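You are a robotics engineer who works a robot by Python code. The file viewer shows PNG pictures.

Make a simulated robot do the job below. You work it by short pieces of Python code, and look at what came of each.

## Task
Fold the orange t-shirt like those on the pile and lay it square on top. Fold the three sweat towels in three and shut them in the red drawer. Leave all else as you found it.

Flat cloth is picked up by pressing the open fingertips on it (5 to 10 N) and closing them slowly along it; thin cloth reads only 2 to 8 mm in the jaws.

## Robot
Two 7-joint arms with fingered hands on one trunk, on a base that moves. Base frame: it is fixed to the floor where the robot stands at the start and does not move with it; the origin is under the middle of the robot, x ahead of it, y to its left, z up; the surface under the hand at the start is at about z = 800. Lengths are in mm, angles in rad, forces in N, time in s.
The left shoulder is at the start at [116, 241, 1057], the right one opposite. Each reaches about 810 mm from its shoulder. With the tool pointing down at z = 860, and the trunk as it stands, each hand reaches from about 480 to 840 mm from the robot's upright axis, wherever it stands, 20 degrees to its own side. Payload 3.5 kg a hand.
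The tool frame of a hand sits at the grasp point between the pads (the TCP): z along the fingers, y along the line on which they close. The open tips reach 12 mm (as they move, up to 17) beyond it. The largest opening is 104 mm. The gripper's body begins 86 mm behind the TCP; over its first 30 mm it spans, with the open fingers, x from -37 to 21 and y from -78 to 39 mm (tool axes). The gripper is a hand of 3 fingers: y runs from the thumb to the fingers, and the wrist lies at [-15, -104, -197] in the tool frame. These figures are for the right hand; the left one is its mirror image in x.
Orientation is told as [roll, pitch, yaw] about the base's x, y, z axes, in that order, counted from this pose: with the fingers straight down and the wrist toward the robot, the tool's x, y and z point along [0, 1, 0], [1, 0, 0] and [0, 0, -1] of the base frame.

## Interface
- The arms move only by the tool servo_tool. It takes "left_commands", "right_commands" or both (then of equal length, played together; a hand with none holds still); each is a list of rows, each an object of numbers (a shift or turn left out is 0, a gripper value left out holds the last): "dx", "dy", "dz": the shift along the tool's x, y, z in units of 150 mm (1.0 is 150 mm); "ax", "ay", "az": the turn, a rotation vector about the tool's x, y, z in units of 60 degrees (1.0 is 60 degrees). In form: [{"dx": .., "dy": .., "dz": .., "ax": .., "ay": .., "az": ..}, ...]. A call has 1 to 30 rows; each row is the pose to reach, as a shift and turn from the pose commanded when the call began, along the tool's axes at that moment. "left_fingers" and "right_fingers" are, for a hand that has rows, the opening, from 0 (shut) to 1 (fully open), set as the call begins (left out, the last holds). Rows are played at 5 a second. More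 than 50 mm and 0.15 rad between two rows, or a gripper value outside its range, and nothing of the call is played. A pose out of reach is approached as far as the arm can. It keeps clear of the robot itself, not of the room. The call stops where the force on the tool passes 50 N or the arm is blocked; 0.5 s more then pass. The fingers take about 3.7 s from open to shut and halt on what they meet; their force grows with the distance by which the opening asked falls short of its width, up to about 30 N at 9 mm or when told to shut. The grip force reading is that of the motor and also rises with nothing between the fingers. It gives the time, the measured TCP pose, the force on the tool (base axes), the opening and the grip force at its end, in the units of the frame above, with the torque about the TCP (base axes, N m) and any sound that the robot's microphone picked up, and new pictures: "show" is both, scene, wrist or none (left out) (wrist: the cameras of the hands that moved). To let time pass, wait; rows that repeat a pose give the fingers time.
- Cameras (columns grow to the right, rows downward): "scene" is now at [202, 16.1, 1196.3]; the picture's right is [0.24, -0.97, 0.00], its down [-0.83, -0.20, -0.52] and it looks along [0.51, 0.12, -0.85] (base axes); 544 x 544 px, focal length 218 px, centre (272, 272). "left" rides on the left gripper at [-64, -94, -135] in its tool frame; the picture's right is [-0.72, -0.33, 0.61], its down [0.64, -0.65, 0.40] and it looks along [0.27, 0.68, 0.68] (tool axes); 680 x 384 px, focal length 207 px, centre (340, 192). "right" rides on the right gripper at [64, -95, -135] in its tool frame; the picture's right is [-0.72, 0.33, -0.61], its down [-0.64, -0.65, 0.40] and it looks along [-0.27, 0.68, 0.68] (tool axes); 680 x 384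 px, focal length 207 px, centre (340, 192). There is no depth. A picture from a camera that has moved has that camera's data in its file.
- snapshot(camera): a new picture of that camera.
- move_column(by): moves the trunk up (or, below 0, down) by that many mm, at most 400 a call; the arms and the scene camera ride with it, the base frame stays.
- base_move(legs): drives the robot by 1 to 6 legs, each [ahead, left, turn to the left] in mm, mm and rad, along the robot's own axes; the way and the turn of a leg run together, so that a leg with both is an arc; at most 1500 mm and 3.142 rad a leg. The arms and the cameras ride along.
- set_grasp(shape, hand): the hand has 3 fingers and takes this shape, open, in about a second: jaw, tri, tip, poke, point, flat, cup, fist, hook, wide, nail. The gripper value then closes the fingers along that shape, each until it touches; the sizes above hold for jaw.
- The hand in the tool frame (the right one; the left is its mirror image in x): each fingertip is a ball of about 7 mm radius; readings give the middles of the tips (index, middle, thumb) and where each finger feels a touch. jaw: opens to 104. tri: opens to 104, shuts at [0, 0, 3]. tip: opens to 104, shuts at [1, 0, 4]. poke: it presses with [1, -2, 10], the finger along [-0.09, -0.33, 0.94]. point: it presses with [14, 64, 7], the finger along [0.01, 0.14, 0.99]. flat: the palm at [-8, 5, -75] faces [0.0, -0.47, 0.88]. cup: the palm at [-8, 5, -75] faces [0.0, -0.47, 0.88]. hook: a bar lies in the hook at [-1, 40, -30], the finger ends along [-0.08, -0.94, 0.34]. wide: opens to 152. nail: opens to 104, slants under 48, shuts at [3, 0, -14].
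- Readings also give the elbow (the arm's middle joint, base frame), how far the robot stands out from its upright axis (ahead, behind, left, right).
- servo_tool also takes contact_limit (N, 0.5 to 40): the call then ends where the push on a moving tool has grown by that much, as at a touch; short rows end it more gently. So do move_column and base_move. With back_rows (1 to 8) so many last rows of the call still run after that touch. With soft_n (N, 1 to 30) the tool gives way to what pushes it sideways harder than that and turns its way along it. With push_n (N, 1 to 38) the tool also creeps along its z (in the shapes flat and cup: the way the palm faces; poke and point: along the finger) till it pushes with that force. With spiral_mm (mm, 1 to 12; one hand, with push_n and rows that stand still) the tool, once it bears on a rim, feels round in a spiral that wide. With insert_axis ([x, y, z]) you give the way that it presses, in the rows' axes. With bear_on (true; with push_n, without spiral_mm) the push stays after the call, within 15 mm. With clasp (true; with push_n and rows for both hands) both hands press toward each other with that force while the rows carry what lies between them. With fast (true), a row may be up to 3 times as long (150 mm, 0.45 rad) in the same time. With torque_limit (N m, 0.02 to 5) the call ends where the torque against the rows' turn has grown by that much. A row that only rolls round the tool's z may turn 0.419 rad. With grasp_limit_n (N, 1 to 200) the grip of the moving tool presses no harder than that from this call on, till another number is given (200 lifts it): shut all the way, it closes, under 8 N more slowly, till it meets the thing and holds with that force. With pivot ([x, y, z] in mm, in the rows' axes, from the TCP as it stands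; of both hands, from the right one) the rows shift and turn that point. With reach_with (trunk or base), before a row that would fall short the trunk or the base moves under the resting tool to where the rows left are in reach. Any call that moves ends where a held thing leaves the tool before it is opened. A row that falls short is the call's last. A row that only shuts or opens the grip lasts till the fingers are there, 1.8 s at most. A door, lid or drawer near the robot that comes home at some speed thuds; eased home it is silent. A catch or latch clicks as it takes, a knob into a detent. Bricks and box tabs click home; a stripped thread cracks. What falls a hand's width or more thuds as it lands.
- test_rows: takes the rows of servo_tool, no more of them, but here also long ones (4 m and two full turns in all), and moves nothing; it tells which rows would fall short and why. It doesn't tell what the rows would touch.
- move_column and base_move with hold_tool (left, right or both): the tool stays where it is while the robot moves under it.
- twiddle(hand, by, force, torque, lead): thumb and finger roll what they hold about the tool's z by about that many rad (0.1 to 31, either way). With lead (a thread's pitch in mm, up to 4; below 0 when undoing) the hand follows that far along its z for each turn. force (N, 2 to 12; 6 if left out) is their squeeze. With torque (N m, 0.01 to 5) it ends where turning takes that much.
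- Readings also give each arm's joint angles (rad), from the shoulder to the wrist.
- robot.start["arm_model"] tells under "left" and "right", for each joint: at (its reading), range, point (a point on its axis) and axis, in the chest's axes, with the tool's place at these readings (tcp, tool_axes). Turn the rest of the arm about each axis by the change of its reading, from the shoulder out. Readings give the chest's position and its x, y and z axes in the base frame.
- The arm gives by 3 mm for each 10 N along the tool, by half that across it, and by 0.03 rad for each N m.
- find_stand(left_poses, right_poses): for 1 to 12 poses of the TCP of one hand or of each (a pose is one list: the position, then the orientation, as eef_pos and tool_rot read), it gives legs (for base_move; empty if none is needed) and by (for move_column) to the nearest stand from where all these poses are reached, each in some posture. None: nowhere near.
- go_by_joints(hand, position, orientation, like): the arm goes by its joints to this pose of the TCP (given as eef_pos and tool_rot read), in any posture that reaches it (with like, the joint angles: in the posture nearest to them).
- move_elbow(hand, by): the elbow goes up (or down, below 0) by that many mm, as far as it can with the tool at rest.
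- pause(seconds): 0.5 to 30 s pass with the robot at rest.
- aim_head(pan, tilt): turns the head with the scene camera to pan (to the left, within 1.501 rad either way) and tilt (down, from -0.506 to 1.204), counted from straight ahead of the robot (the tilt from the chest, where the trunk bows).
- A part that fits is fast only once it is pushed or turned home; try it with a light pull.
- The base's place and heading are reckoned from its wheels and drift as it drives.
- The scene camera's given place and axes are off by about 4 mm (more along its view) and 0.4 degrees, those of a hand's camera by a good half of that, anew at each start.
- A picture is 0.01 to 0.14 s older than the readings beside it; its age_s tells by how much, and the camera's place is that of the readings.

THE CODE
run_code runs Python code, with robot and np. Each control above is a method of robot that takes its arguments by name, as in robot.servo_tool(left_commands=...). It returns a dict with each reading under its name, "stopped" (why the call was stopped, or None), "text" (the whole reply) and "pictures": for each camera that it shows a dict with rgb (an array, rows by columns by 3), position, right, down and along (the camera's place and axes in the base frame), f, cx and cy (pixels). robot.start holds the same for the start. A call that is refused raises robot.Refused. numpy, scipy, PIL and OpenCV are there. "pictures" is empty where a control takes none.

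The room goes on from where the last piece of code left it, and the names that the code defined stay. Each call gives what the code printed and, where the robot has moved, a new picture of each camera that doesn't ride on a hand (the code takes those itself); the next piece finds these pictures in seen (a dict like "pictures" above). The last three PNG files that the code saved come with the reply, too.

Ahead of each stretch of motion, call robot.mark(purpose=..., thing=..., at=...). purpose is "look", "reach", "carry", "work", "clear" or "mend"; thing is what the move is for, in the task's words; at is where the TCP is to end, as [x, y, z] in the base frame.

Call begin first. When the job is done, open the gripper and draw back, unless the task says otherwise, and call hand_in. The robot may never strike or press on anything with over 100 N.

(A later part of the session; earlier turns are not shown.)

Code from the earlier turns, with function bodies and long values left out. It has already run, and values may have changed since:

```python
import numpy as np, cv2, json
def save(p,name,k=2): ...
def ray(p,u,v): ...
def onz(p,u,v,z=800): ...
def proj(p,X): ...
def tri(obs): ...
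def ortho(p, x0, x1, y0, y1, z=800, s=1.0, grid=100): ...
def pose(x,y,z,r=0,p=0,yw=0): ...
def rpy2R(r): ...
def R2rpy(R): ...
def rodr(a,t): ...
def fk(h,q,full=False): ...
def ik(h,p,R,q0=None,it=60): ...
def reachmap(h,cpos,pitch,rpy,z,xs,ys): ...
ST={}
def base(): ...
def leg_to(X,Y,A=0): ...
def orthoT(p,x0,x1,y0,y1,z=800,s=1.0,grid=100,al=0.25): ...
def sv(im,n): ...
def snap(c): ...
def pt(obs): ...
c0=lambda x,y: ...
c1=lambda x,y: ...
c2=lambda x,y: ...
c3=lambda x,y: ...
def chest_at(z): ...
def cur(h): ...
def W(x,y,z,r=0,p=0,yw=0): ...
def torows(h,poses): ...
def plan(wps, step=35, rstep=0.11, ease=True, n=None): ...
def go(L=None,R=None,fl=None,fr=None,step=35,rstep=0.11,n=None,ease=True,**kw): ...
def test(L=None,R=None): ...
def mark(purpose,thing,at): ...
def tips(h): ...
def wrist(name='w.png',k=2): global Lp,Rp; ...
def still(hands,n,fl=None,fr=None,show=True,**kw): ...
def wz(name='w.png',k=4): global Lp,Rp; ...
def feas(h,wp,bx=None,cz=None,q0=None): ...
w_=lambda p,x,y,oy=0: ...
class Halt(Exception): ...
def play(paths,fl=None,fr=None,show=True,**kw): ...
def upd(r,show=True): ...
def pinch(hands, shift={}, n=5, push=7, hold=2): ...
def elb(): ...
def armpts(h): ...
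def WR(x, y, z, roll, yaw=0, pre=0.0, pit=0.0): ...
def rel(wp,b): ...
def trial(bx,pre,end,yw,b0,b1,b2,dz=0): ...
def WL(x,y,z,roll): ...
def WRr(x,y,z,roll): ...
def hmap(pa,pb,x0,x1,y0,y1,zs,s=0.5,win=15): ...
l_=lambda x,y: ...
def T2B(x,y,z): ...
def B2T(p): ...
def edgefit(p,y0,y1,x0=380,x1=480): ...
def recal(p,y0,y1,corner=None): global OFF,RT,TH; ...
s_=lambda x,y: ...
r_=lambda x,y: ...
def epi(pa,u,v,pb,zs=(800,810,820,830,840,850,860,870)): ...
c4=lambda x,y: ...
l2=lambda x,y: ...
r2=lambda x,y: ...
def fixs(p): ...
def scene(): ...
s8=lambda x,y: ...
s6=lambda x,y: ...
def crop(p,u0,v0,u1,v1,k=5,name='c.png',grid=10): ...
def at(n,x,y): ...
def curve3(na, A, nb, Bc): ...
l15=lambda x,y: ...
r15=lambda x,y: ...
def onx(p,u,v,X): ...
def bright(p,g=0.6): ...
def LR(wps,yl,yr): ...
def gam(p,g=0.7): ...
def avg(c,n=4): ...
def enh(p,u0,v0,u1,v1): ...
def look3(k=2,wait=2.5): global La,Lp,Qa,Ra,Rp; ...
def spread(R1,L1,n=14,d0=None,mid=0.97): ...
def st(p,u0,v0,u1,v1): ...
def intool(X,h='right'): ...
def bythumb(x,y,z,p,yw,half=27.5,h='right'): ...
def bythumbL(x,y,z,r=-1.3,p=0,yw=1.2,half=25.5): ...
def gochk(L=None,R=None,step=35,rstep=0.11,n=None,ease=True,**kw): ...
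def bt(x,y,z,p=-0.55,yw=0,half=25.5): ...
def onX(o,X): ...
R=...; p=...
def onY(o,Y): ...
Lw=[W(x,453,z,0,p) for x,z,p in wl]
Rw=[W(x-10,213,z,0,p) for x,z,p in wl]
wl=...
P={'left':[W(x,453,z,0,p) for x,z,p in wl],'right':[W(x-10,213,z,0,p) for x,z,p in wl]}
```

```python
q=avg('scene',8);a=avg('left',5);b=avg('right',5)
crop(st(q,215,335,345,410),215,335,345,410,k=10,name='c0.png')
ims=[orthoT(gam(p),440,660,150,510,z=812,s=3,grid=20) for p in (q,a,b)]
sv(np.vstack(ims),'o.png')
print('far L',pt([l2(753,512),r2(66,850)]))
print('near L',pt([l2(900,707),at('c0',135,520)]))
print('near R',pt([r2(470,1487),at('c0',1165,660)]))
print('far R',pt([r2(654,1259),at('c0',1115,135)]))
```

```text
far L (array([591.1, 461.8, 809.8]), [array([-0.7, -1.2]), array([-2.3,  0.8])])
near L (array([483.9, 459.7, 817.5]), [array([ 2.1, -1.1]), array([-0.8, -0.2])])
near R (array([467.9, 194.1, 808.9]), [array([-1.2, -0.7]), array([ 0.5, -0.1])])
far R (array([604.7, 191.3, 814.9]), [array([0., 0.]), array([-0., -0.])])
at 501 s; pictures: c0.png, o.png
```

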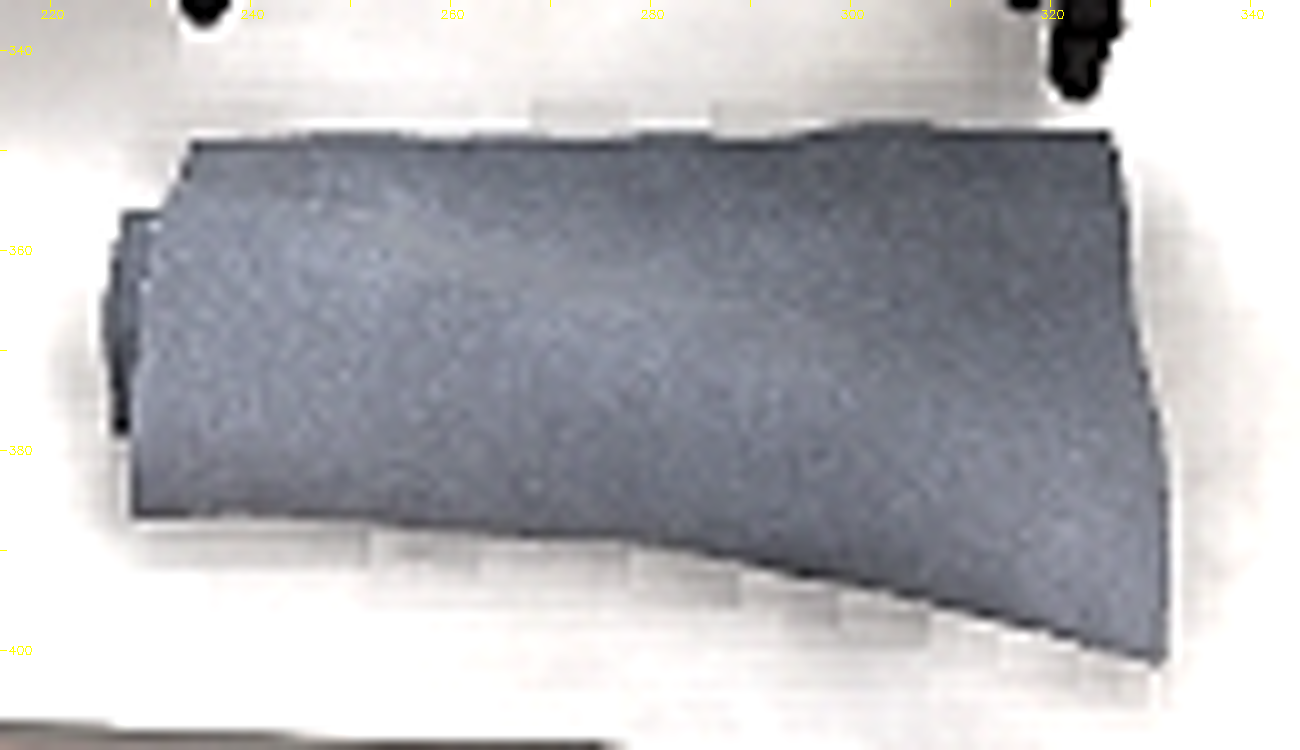

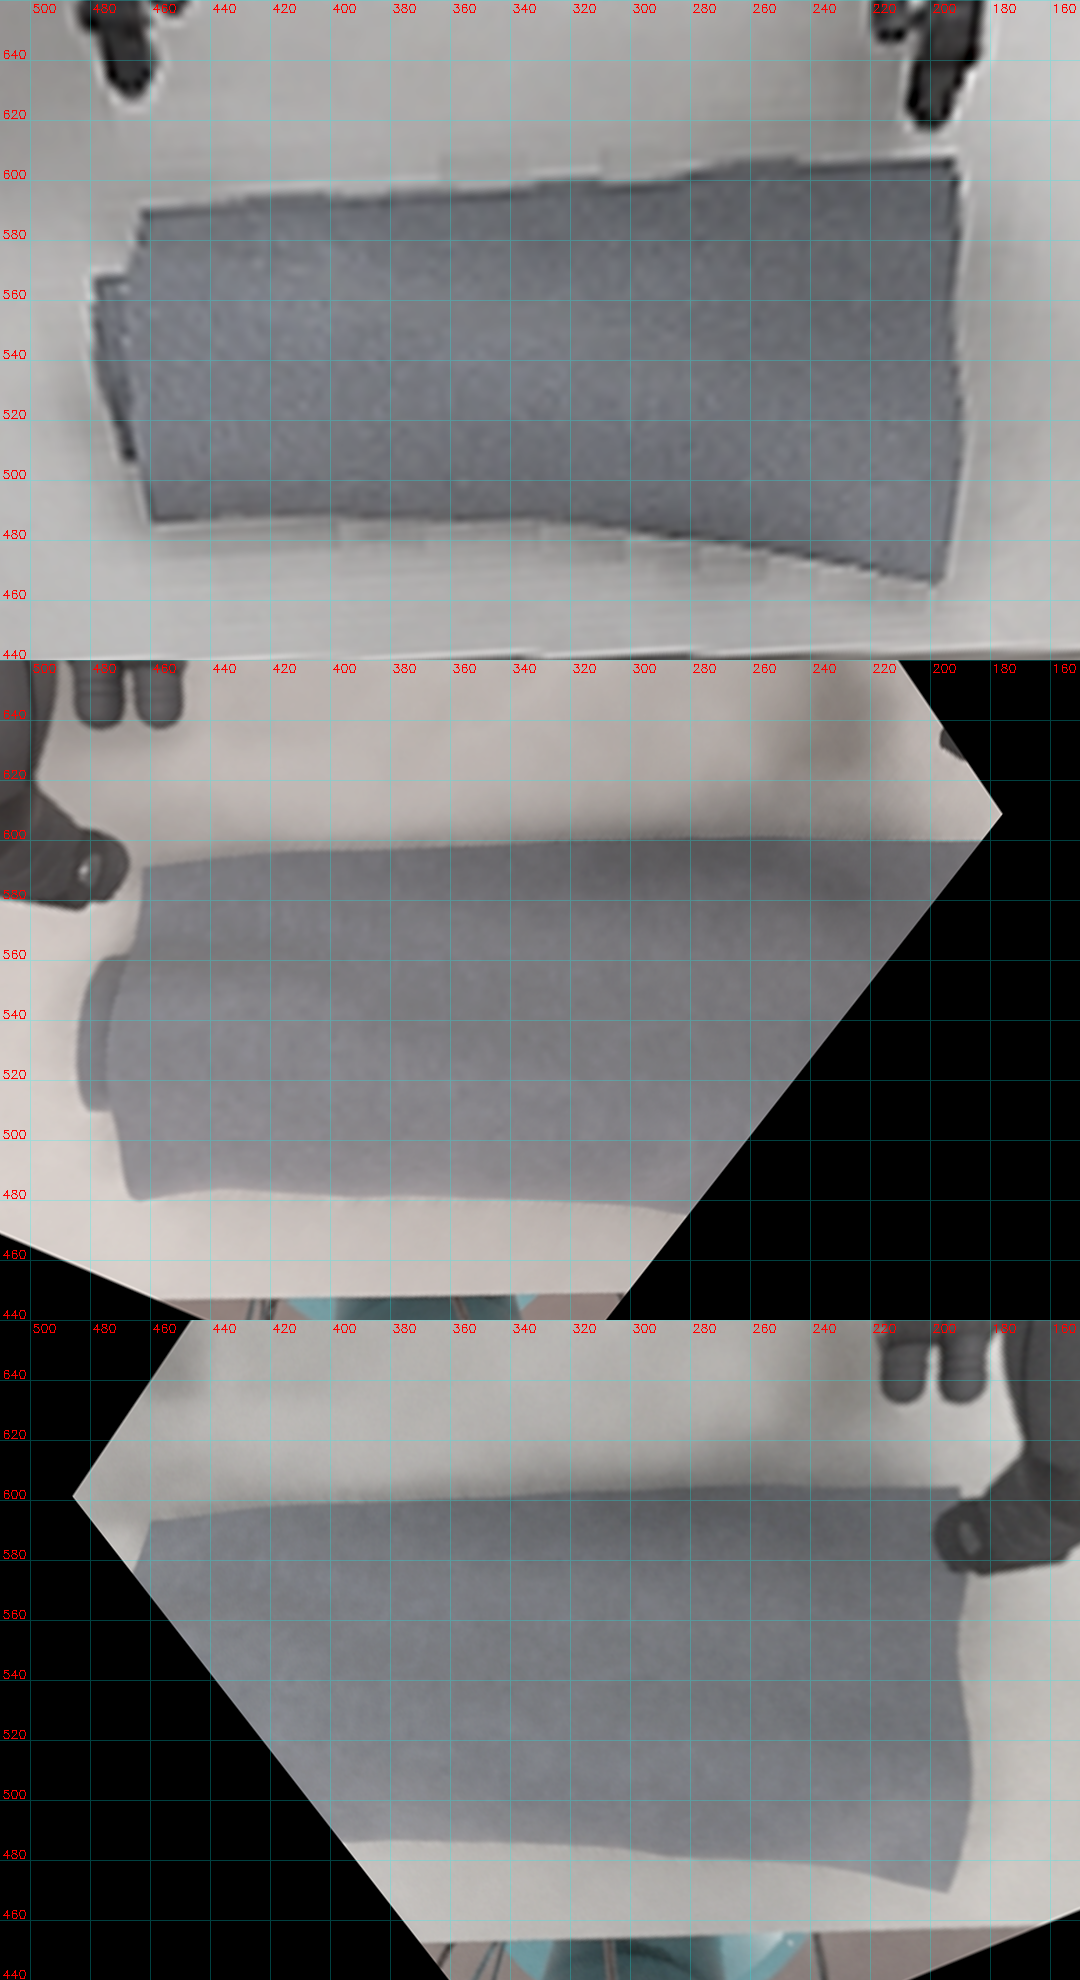

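```python
H0=q
crop(st(q,185,400,365,450),185,400,365,450,k=8,name='c0.png')
print(B2T(q['position']))
for by in (60,150,332):
  for cz in (1160,1060):
    for bx in (-130,-200):
        print(by,cz,bx,feas('left',[W(x,330,730,0,-0.9,0) for x in (408,330,250,170,110)],bx=(bx,by),cz=cz))
```

```text
[ 281.63258686  334.60680155 1416.3       ]
60 1160 -130 ok(1.55) ok(1.74) ok(1.85) ok(1.88) ok(1.86)
60 1160 -200 ok(1.31) ok(1.57) ok(1.75) ok(1.86) ok(1.88)
60 1060 -130 ok(2.04) ok(2.21) ok(2.30) ok(2.30) ok(2.25)
60 1060 -200 ok(1.84) ok(2.06) ok(2.22) ok(2.30) ok(2.31)
150 1160 -130 ok(1.55) ok(1.73) ok(1.85) ok(1.88) ok(1.86)
150 1160 -200 ok(1.31) ok(1.57) ok(1.75) ok(1.86) ok(1.88)
150 1060 -130 ok(2.04) ok(2.20) ok(2.30) ok(2.30) ok(2.25)
150 1060 -200 ok(1.84) ok(2.06) ok(2.22) ok(2.30) ok(2.31)
332 1160 -130 ok(1.23) ok(1.44) ok(1.55) ok(1.59) ok(1.57)
332 1160 -200 ok(0.94) ok(1.26) ok(1.46) ok(1.56) ok(1.59)
332 1060 -130 ok(1.75) ok(1.90) ok(1.98) ok(1.99) ok(1.94)
332 1060 -200 ok(1.55) ok(1.76) ok(1.91) ok(1.99) ok(1.99)
at 501 s; pictures: c0.png
```

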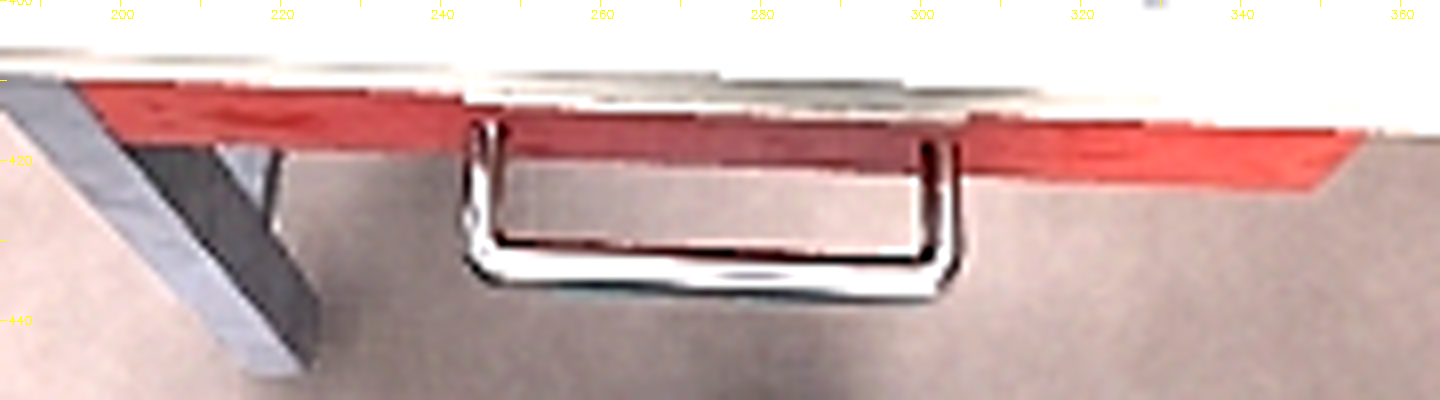

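```python
mark('clear','grey sweat towel',(600,620,900))
gochk([W(625,490,900,0,0.4),W(600,640,900,0,-0.15)],[W(620,213,900,0,0.4),W(620,213,935,0,0.0)],fl=0.34,fr=0.42,step=42,rstep=0.13)
a=avg('left',6)
crop(st(a,380,60,680,384),380,60,680,384,k=4,name='c1.png',grid=20)
mark('reach','red drawer handle',(320,398,900))
upd(robot.base_move(legs=[leg_to(-130,100,0)]))
print(base())
H1=avg('scene',6)
sv(cv2.resize(H1['rgb'],None,fx=2,fy=2,interpolation=cv2.INTER_CUBIC),'s.png')
```

```text
t 502.8 | l [599.4 639.4 899.8] [ 0.   -0.15 -0.  ] F[0.2, -0.2, -0.6] gap 36.1 gf 0 | r [619.2 212.6 934.6] [0. 0. 0.] F[0.6, 0.0, -0.3] gap 43.7 gf 0 {'stops so far': 1}
t 505.5 | l [314.2 393.5 900.5] [ 0.   -0.15 -0.  ] F[0.6, -0.6, -0.1] gap 36.1 gf 0 | r [332.5 -33.8 935. ] [ 0. -0. -0.] F[0.2, 0.1, 0.2] gap 43.7 gf 0 {'stops so far': 1}
[-132.30739393   90.38173762   -0.00224736]
at 505 s; pictures: scene, c1.png, s.png
```

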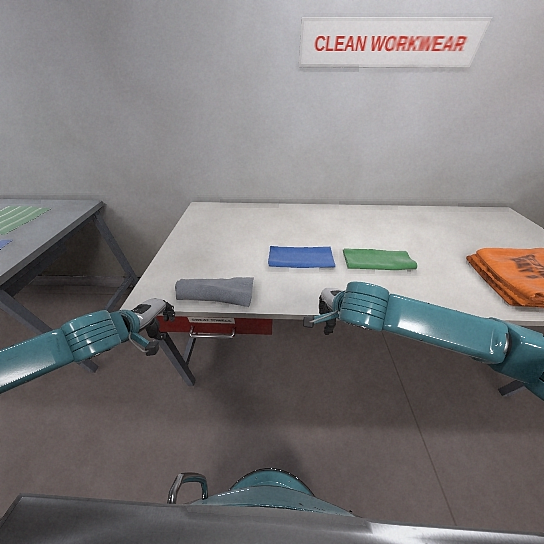

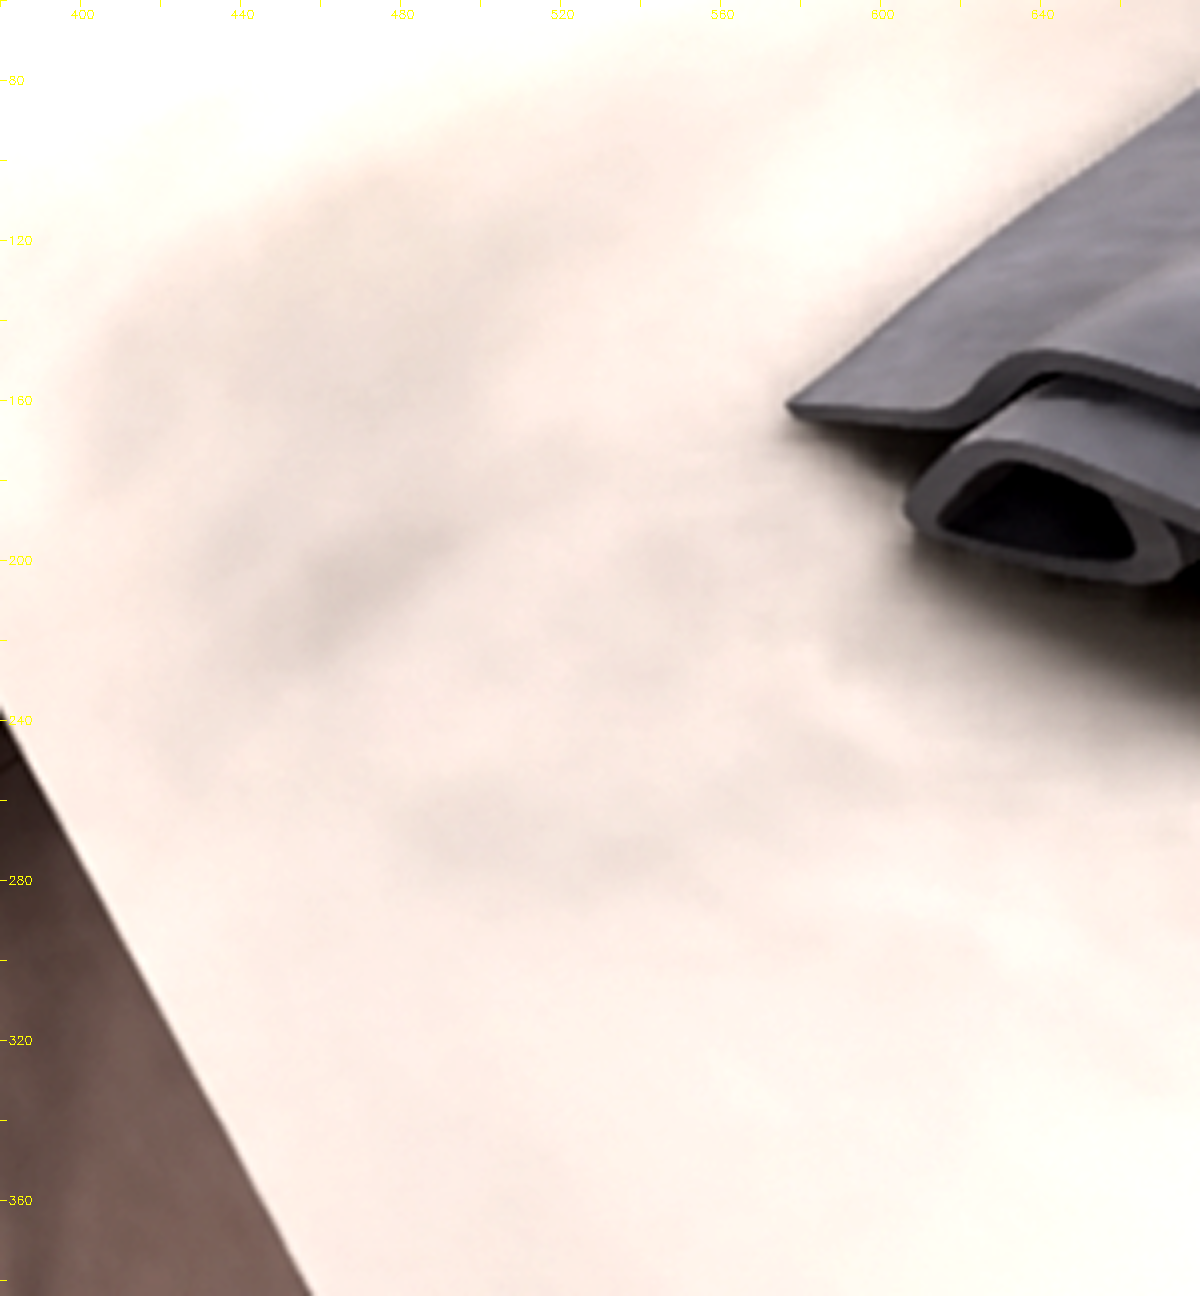

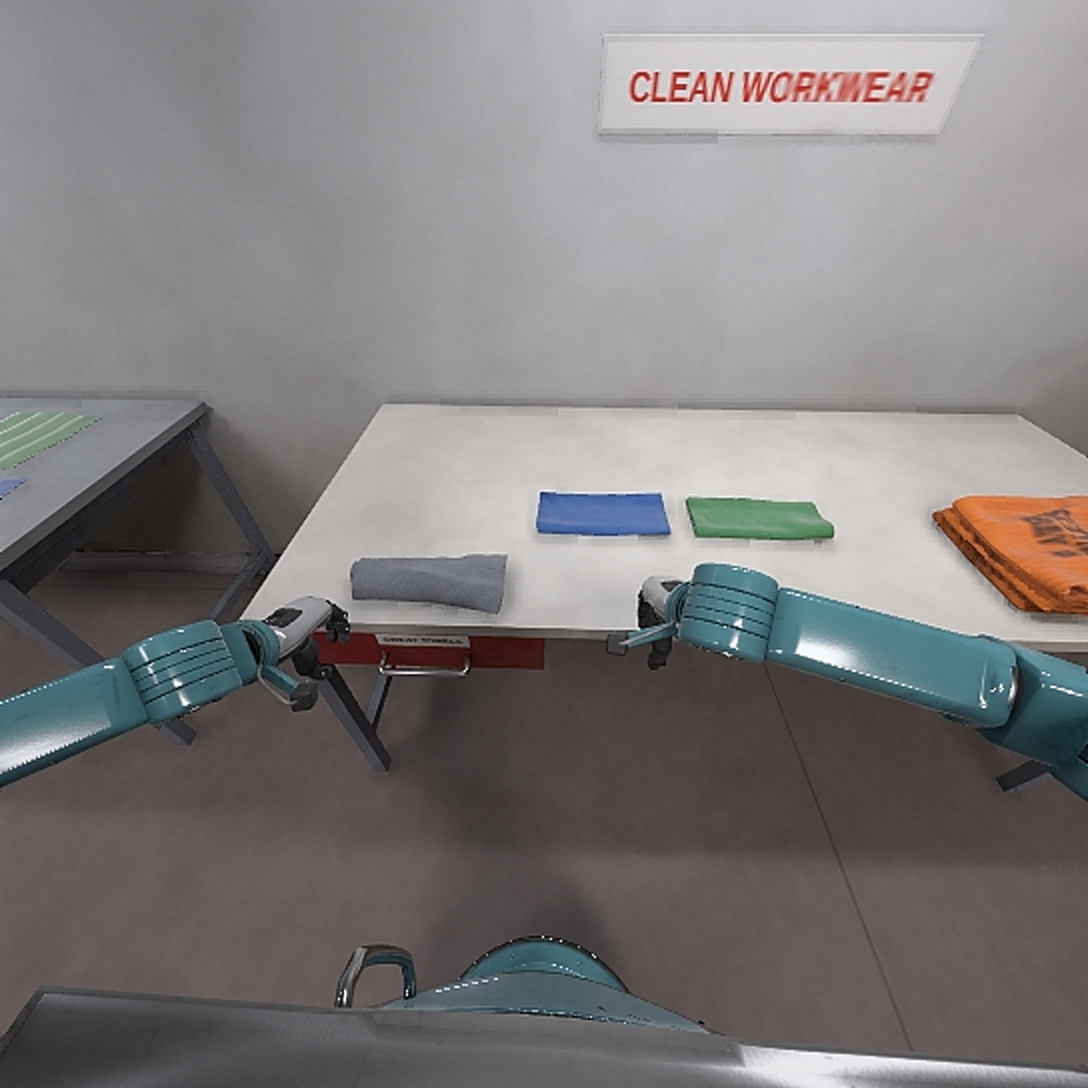

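```python
a=avg('left',6);b=avg('right',6)
crop(st(H1,150,305,285,350),150,305,285,350,k=10,name='c1.png')
sv(np.vstack([cv2.resize(gam(q_)['rgb'],None,fx=2,fy=2,interpolation=cv2.INTER_CUBIC) for q_ in (a,b)]),'w.png');Lp=a;Rp=b
print(edgefit(H1,-30,380))
```

```text
(array([ -0.016881  , 445.57893454]), np.int64(346))
at 505 s; pictures: c1.png, w.png
```

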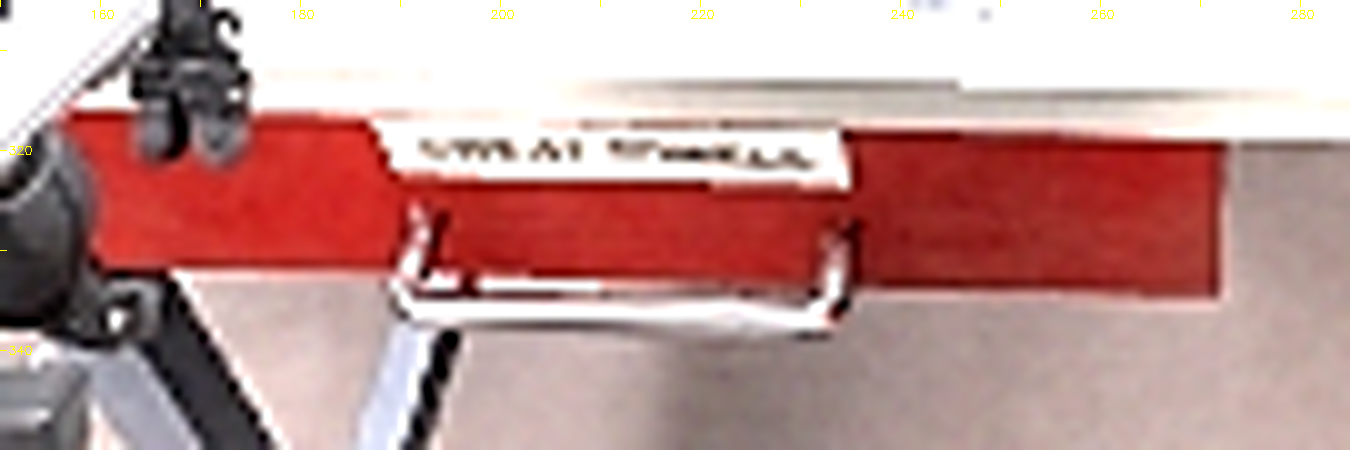

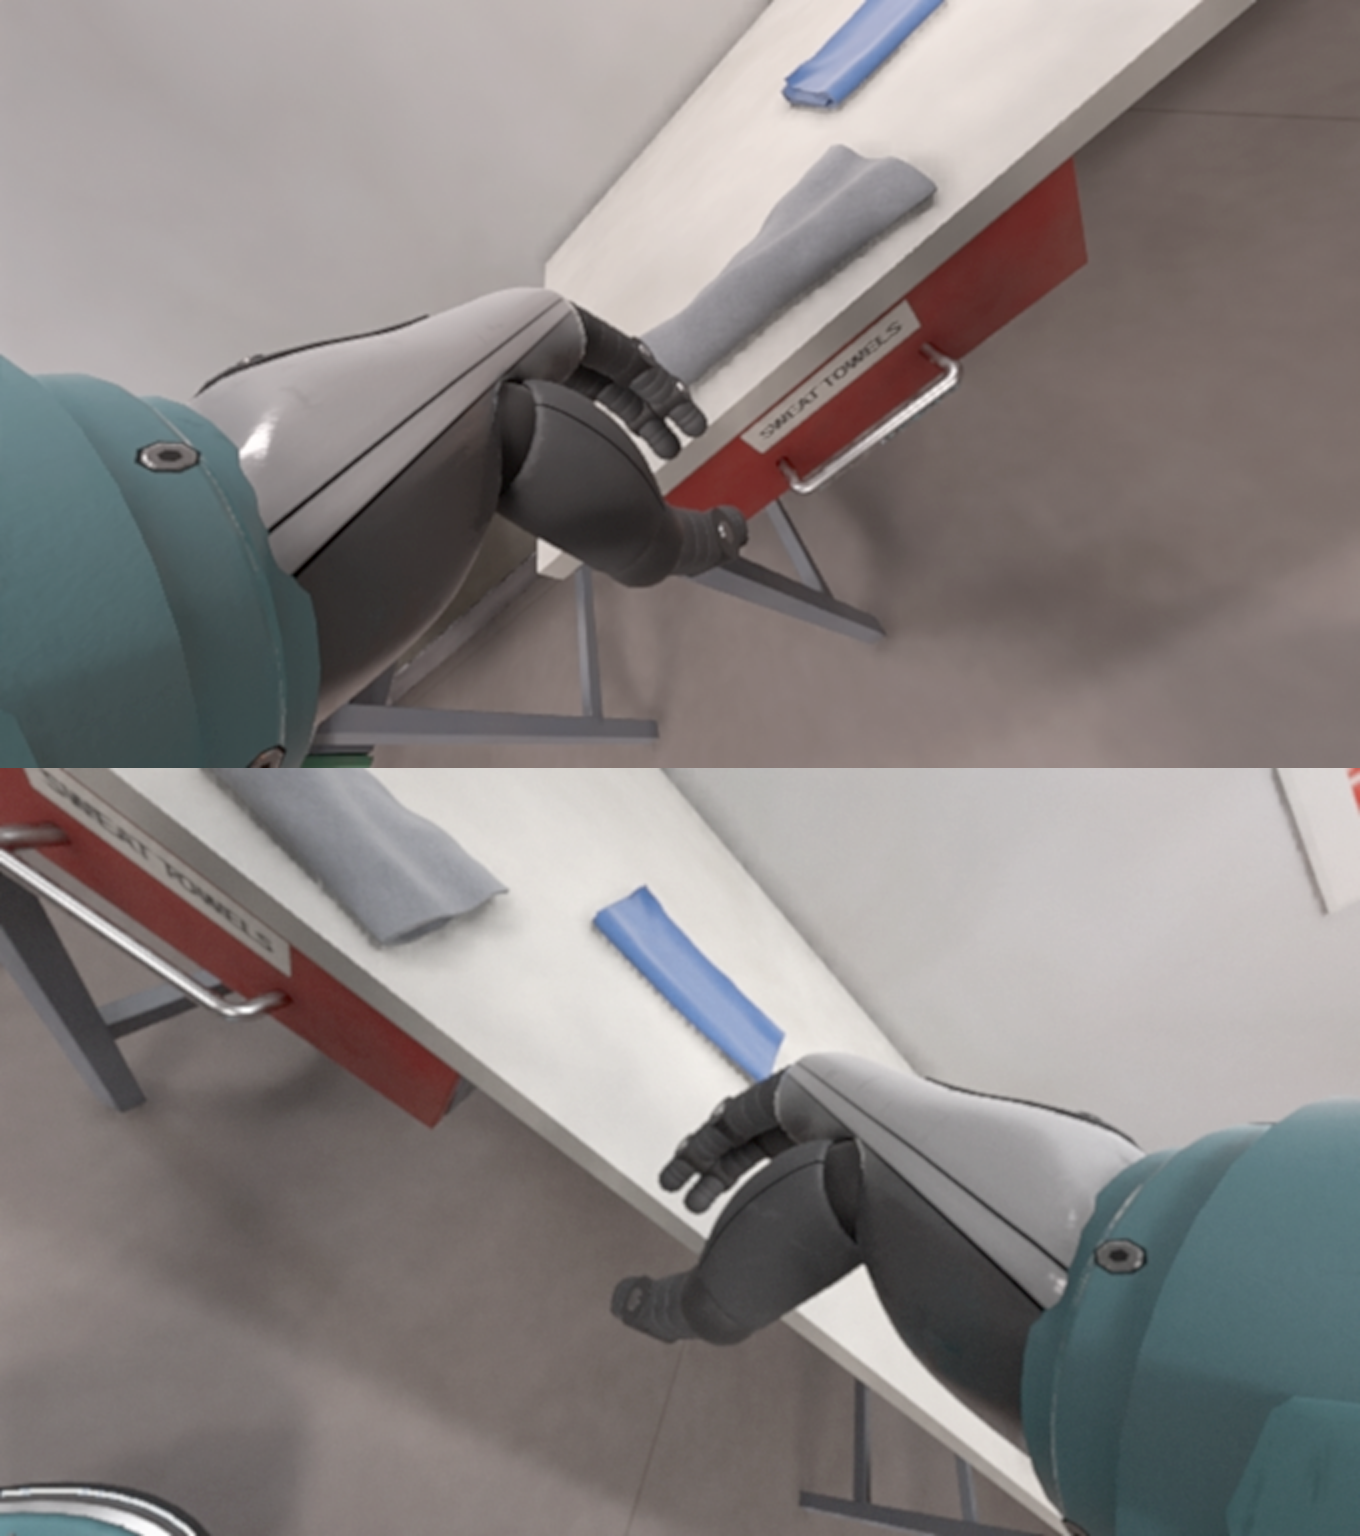

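```python
print('post R root',pt([l2(928,349),r2(280,1000),at('c1',843,235)]))
print('post L root',pt([l2(784,465),r2(58,836),at('c1',428,220)]))
print('bend R',pt([l2(956,373),r2(232,1011),at('c1',828,315)]))
print('bend L',pt([l2(799,487),at('c1',405,300)]))
print('front bottom R',pt([l2(1088,263),r2(433,1128),at('c1',1220,298)]))
print('label BR',pt([l2(920,325),r2(291,976),at('c1',852,190)]))
print('label BL',pt([l2(759,454),at('c1',393,172)]))
print('bar pts');
for o in [l2(830,465),l2(880,432),l2(930,397)]: print([B2T(onz(*o,z)).round(1).tolist() for z in (715,725,735)])
for o in [r2(60,890),r2(130,940),r2(200,990)]: print([B2T(onz(*o,z)).round(1).tolist() for z in (715,725,735)])
for o in [at('c1',500,303),at('c1',750,315)]: print([B2T(onz(*o,z)).round(1).tolist() for z in (715,725,735)])
for o in [at('c0',560,266),at('c0',880,279)]: print([B2T(onz(*o,z)).round(1).tolist() for z in (715,725,735)])
print('table edge',[B2T(onz(*o,800)).round(1).tolist() for o in (l2(800,350),l2(1100,83),r2(300,912),r2(600,1150))])
```

```text
post R root (array([443.6, 253.3, 695.2]), [array([-0.5,  0.1]), array([ 0.1, -1.3]), array([0.4, 0.6])])
post L root (array([444.2, 415.6, 689.3]), [array([-1.2, -0.7]), array([ 0.7, -0.7]), array([0.2, 1. ])])
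bend R (array([409.1, 254.8, 697.9]), [array([-0.7, -0.9]), array([0.3, 0.4]), array([-0.2,  0.4])])
bend L (array([407.2, 410.4, 699.4]), [array([-0.4, -0.3]), array([0. , 0.2])])
front bottom R (array([452.6, 111.6, 649.8]), [array([-2.1, -0.9]), array([-0.8,  0.8]), array([0.1, 0.3])])
label BR (array([447.5, 248.3, 722.9]), [array([-0.9, -0.3]), array([-0.5,  0.2]), array([0.2, 0.1])])
label BL (array([450.4, 424.3, 715.8]), [array([-0.8, -0.3]), array([0.2, 0.4])])
bar pts
[[395.8, 374.4, 715.0], [389.4, 373.0, 725.0], [382.9, 371.5, 735.0]]
[[393.5, 327.9, 715.0], [387.1, 327.9, 725.0], [380.8, 328.0, 735.0]]
[[392.7, 284.0, 715.0], [386.3, 285.5, 725.0], [380.0, 287.0, 735.0]]
[[399.7, 352.3, 715.0], [395.2, 343.2, 725.0], [390.6, 334.1, 735.0]]
[[400.0, 310.9, 715.0], [395.4, 303.0, 725.0], [390.9, 295.1, 735.0]]
[[400.2, 265.9, 715.0], [395.7, 259.2, 725.0], [391.1, 252.6, 735.0]]
[[399.7, 369.2, 715.0], [393.9, 365.2, 725.0], [388.1, 361.2, 735.0]]
[[399.5, 278.3, 715.0], [393.7, 275.6, 725.0], [387.9, 272.9, 735.0]]
[[408.8, 386.2, 715.0], [407.0, 385.5, 725.0], [405.2, 384.8, 735.0]]
[[410.9, 281.2, 715.0], [409.0, 281.9, 725.0], [407.2, 282.7, 735.0]]
table edge [[432.7, 331.4, 800.0], [443.4, 95.2, 800.0], [443.1, 234.9, 800.0], [449.9, -12.9, 800.0]]
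at 505 s; pictures: none, as the robot has not moved
```

```python
test([W(365,333,730,0,-0.85),W(412,333,692,0,-0.85)]+[W(x,333,692,0,-0.85) for x in (350,300,250,200,150,100,60)])
```

```text
every row is in reach
left fingertips at the last pose, as now bent (base frame): [[184.0, 271.0, 707.0], [190.0, 287.0, 707.0], [155.0, 289.0, 671.0]]
at 505 s; pictures: scene
```

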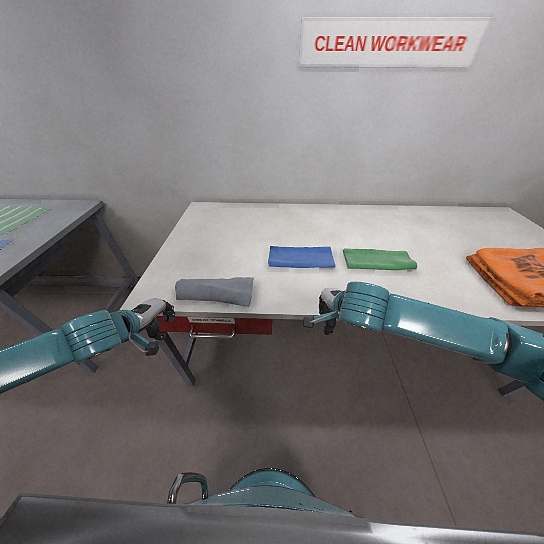

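```python
mark('reach','red drawer handle',(411,333,692))
gochk([W(330,355,810,0,-0.55),W(368,333,730,0,-0.85)],fl=0.34,step=42,rstep=0.13)
a2=avg('left',5)
im=gam(a2);crop(im,240,100,520,330,k=4,name='c2.png',grid=20)
for P_ in [(408,255,696),(407,333,696),(406,411,696)]:
    print((proj(a2,T2B(*P_))-[240,100])*4)
```

```text
t 507.5 | l [367.4 332.5 729.6] [ 0.   -0.85 -0.  ] F[0.9, 0.5, -0.4] gap 36.1 gf 0 | r [332.4 -33.6 935. ] [ 0. -0. -0.] F[0.3, -0.3, 0.2] gap 43.7 gf 0 {'stops so far': 1}
[808.7606084  387.18212929]
[548.26103923 583.00622345]
[332.85936621 744.92909201]
at 508 s; pictures: scene, c2.png
```

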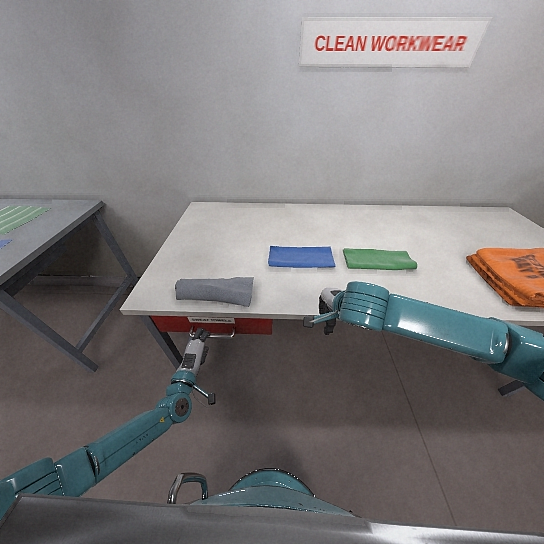

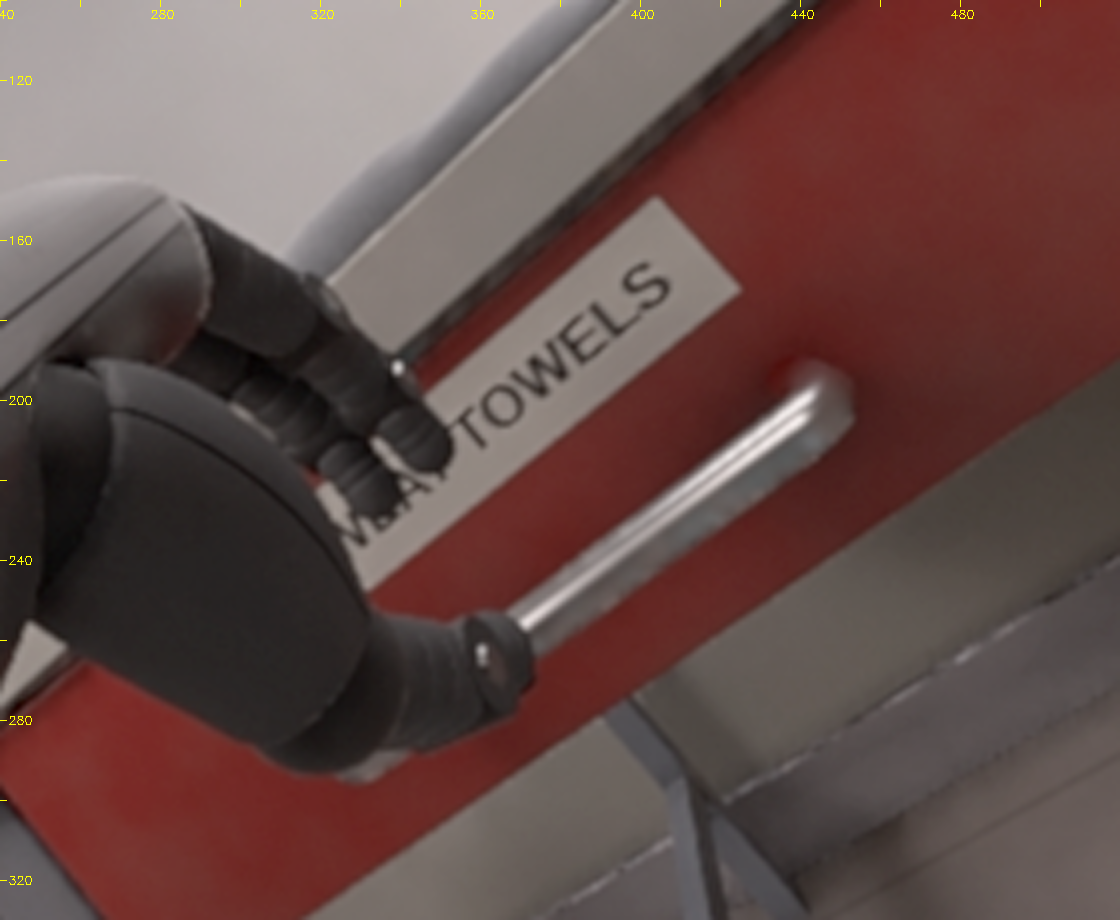

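```python
def plane(o1,o2):
    c=B2T(o1[0]['position']);d1=B2T(onz(*o1,600))-c;d2=B2T(onz(*o2,600))-c;n=np.cross(d1,d2);n/=np.linalg.norm(n);return n,c
PL=[plane(at('c2',550,616),at('c2',780,437)),plane(l2(830,465),l2(930,397)),plane(r2(60,890),r2(200,990)),plane(at('c1',500,303),at('c1',750,315))]
for sel in ([0,1],[0,2],[0,3],[0,1,2,3]):
    A=np.array([[PL[i][0][0],PL[i][0][2]] for i in sel]);bb=np.array([PL[i][0]@PL[i][1]-PL[i][0][1]*333 for i in sel])
    print(sel,np.linalg.lstsq(A,bb,rcond=None)[0].round(1))
print('label BR',pt([at('c2',743,290),l2(920,325),r2(291,976),at('c1',852,190)]))
print('panel top',onX(at('c2',640,185),447),'bottom',onX(at('c2',800,575),447),'table under edge',onX(at('c2',600,195),440))
```

```text
[0, 1] [411.6 687.9]
[0, 2] [412.4 687.7]
[0, 3] [415.9 686.7]
[0, 1, 2, 3] [413.3 687.5]
label BR (array([449.7, 248.7, 719.1]), [array([-1.6, -0.7]), array([-1.2,  0.5]), array([0.7, 1.3]), array([0.3, 0.2])])
panel top [447.  249.7 758. ] bottom [447.  287.6 645.7] table under edge [440.  259.6 762.9]
at 508 s; pictures: none, as the robot has not moved
```

```python
mark('reach','red drawer handle',(416,333,684))
gochk([W(416,333,684,0,-0.85)],fl=0.27,n=4)
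still(['left'],3,fl=0)
print(tips('left').round(1),ST.get('left_touch'))
mark('work','pull the red drawer open',(200,329,684))
p,R=cur('left');dv=np.array([-1,-0.016,0])
r=play({'left':[(p+dv*s,R) for s in (4,9,14,19,24)]},contact_limit=22)
look3(wait=0.2)
```

```text
left hand would fall short: row 4 (row 4: joint 7 at its end (1 is at the shoulder); short by 9.0 mm and 0.0 rad; the last pose is in reach with the trunk moved by -50.0 mm; with reach_with the robot looks for a place from which the rows are in reach)
left fingertips at the last pose, as now bent (base frame): [[514.0, 137.0, 699.0], [521.0, 153.0, 699.0], [486.0, 155.0, 663.0]]
Traceback (most recent call last):
  File "code197", line 2, in <module>
    gochk([W(416,333,684,0,-0.85)],fl=0.27,n=4)
    ~~~~~^^^^^^^^^^^^^^^^^^^^^^^^^^^^^^^^^^^^^^
  File "code160", line 8, in gochk
    print(t);raise Halt('not run')
             ^^^^^^^^^^^^^^^^^^^^^
Halt: not run
at 508 s; pictures: scene
```

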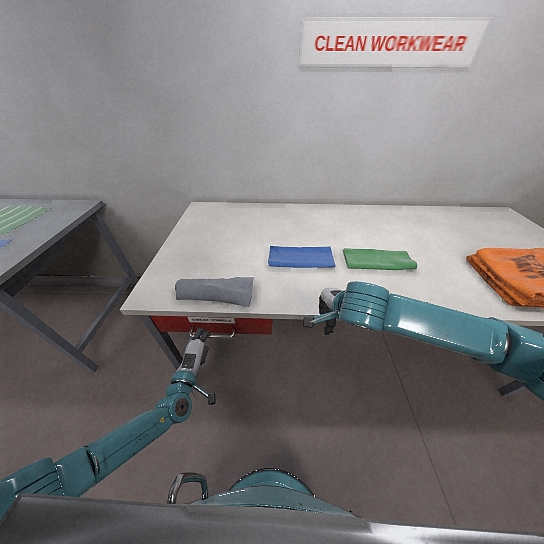

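```python
elb()
for p_ in (-0.75,-0.68):
    P=plan({'left':[W(416,333,684,0,p_)]},n=4)['left']
    test(P+[W(x,333-(416-x)*0.016,684,0,p_) for x in range(390,60,-25)])
```

```text
left elbow [-30. 437. 976.] [0.209, 0.433, -0.831, 1.077, -1.843, -0.766, 2.543]
right elbow [ 135. -313. 1122.] [1.089, 0.656, -1.34, 2.054, 0.489, -1.491, 1.325]
every row is in reach
left fingertips at the last pose, as now bent (base frame): [[188.0, 263.0, 697.0], [194.0, 278.0, 697.0], [156.0, 282.0, 664.0]]
every row is in reach
left fingertips at the last pose, as now bent (base frame): [[189.0, 262.0, 696.0], [195.0, 278.0, 696.0], [155.0, 282.0, 666.0]]
at 508 s; pictures: scene
```

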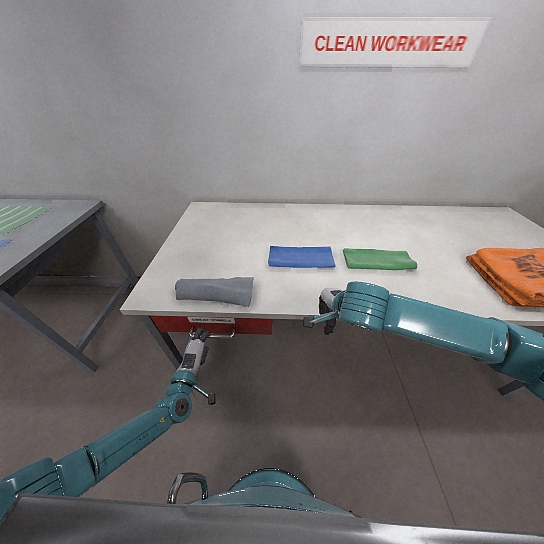

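```python
mark('reach','red drawer handle',(415,333,684))
gochk([W(415,333,684,0,-0.72)],fl=0.27,n=4)
still(['left'],3,fl=0)
print(tips('left').round(1),ST.get('left_touch'))
mark('work','pull the red drawer open',(200,329,684))
p,R=cur('left');dv=np.array([-1,-0.016,0])
r=play({'left':[(p+dv*s,R) for s in (4,9,14,19,24)]},contact_limit=22)
look3(wait=0.2)
```

```text
t 508.9 | l [415.4 333.  684.1] [-0.   -0.72  0.  ] F[0.7, 0.3, -0.5] gap 25.5 gf 0 | r [332.4 -33.6 935. ] [ 0. -0. -0.] F[0.4, 0.2, 0.1] gap 43.7 gf 0 {'stops so far': 1}
t 510.9 | l [415.2 334.2 682.1] [-0.   -0.72  0.01] F[3.5, 0.1, -0.7] gap 0.0 gf 30 | r [333.  -33.5 934.8] [ 0. -0. -0.] F[0.5, -0.1, 0.1] gap 43.7 gf 0 {'left_touch': [[-7.2, 6.5, -6.1], [5.8, 1.3, -2.3], [-0.6, -3.9, -5.9]], 'stops so far': 1}
[[422.  327.4 682.3]
 [417.5 342.3 681.8]
 [412.9 332.8 677.1]] [[-7.2, 6.5, -6.1], [5.8, 1.3, -2.3], [-0.6, -3.9, -5.9]]
t 512.4 | l [391.2 333.6 682.1] [-0.   -0.72  0.01] F[3.3, 1.2, -0.7] gap 0.0 gf 30 | r [332.8 -33.5 934.7] [ 0. -0. -0.] F[0.4, -0.1, 0.0] gap 43.7 gf 0 {'left_touch': [[-6.4, 5.7, -6.0], [5.8, 2.4, -2.2], [-1.2, -4.5, -6.9]], 'stops so far': 1}
at 512 s; pictures: scene, w.png
```

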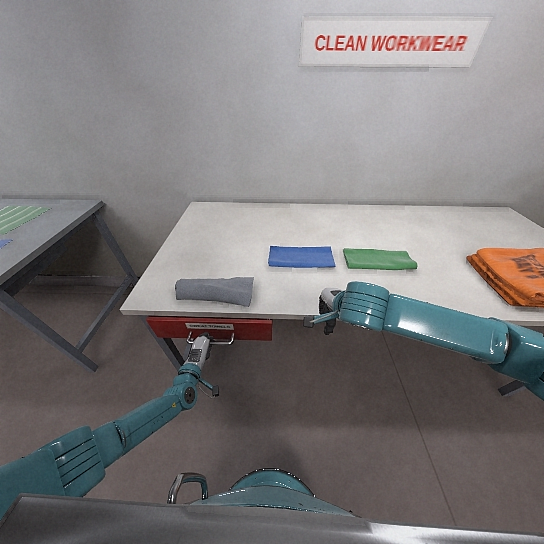

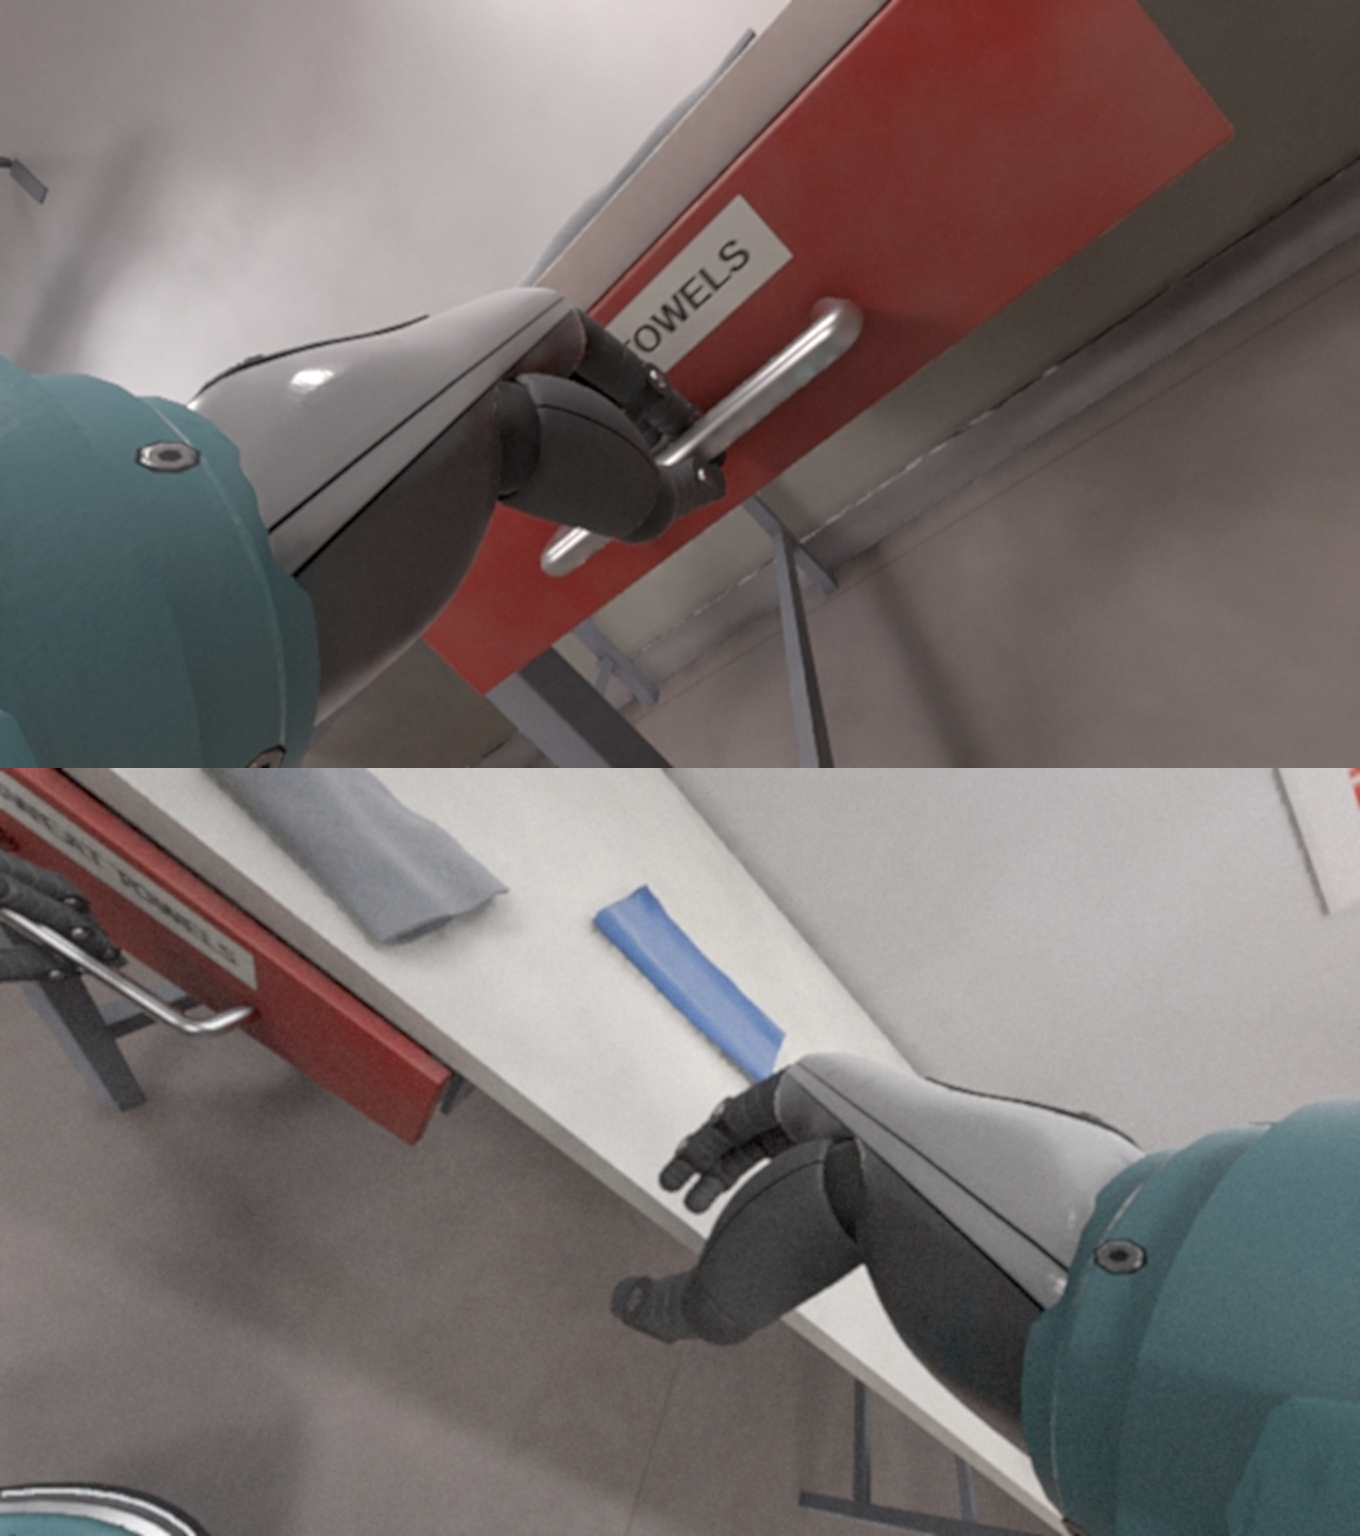

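```python
p,R=cur('left')
S=[6,18,34,52,70,88,106,124,142,158,172,182,188]
r=play({'left':[(p+dv*s,R) for s in S]},soft_n=8)
look3(wait=0.2)
q=avg('scene',6);crop(gam(q),90,290,300,440,k=6,name='c0.png')
```

```text
t 515.4 | l [204.8 329.9 682.1] [-0.01 -0.72  0.01] F[3.3, -2.5, -0.6] gap 0.0 gf 30 | r [332.6 -33.7 934.7] [ 0. -0. -0.] F[0.5, 0.0, 0.0] gap 43.7 gf 0 {'left_touch': [[-7.3, 6.2, -5.8], [8.0, 2.2, -3.3], [-1.7, -4.2, -7.6]], 'stops so far': 1}
at 515 s; pictures: scene, w.png, c0.png
```

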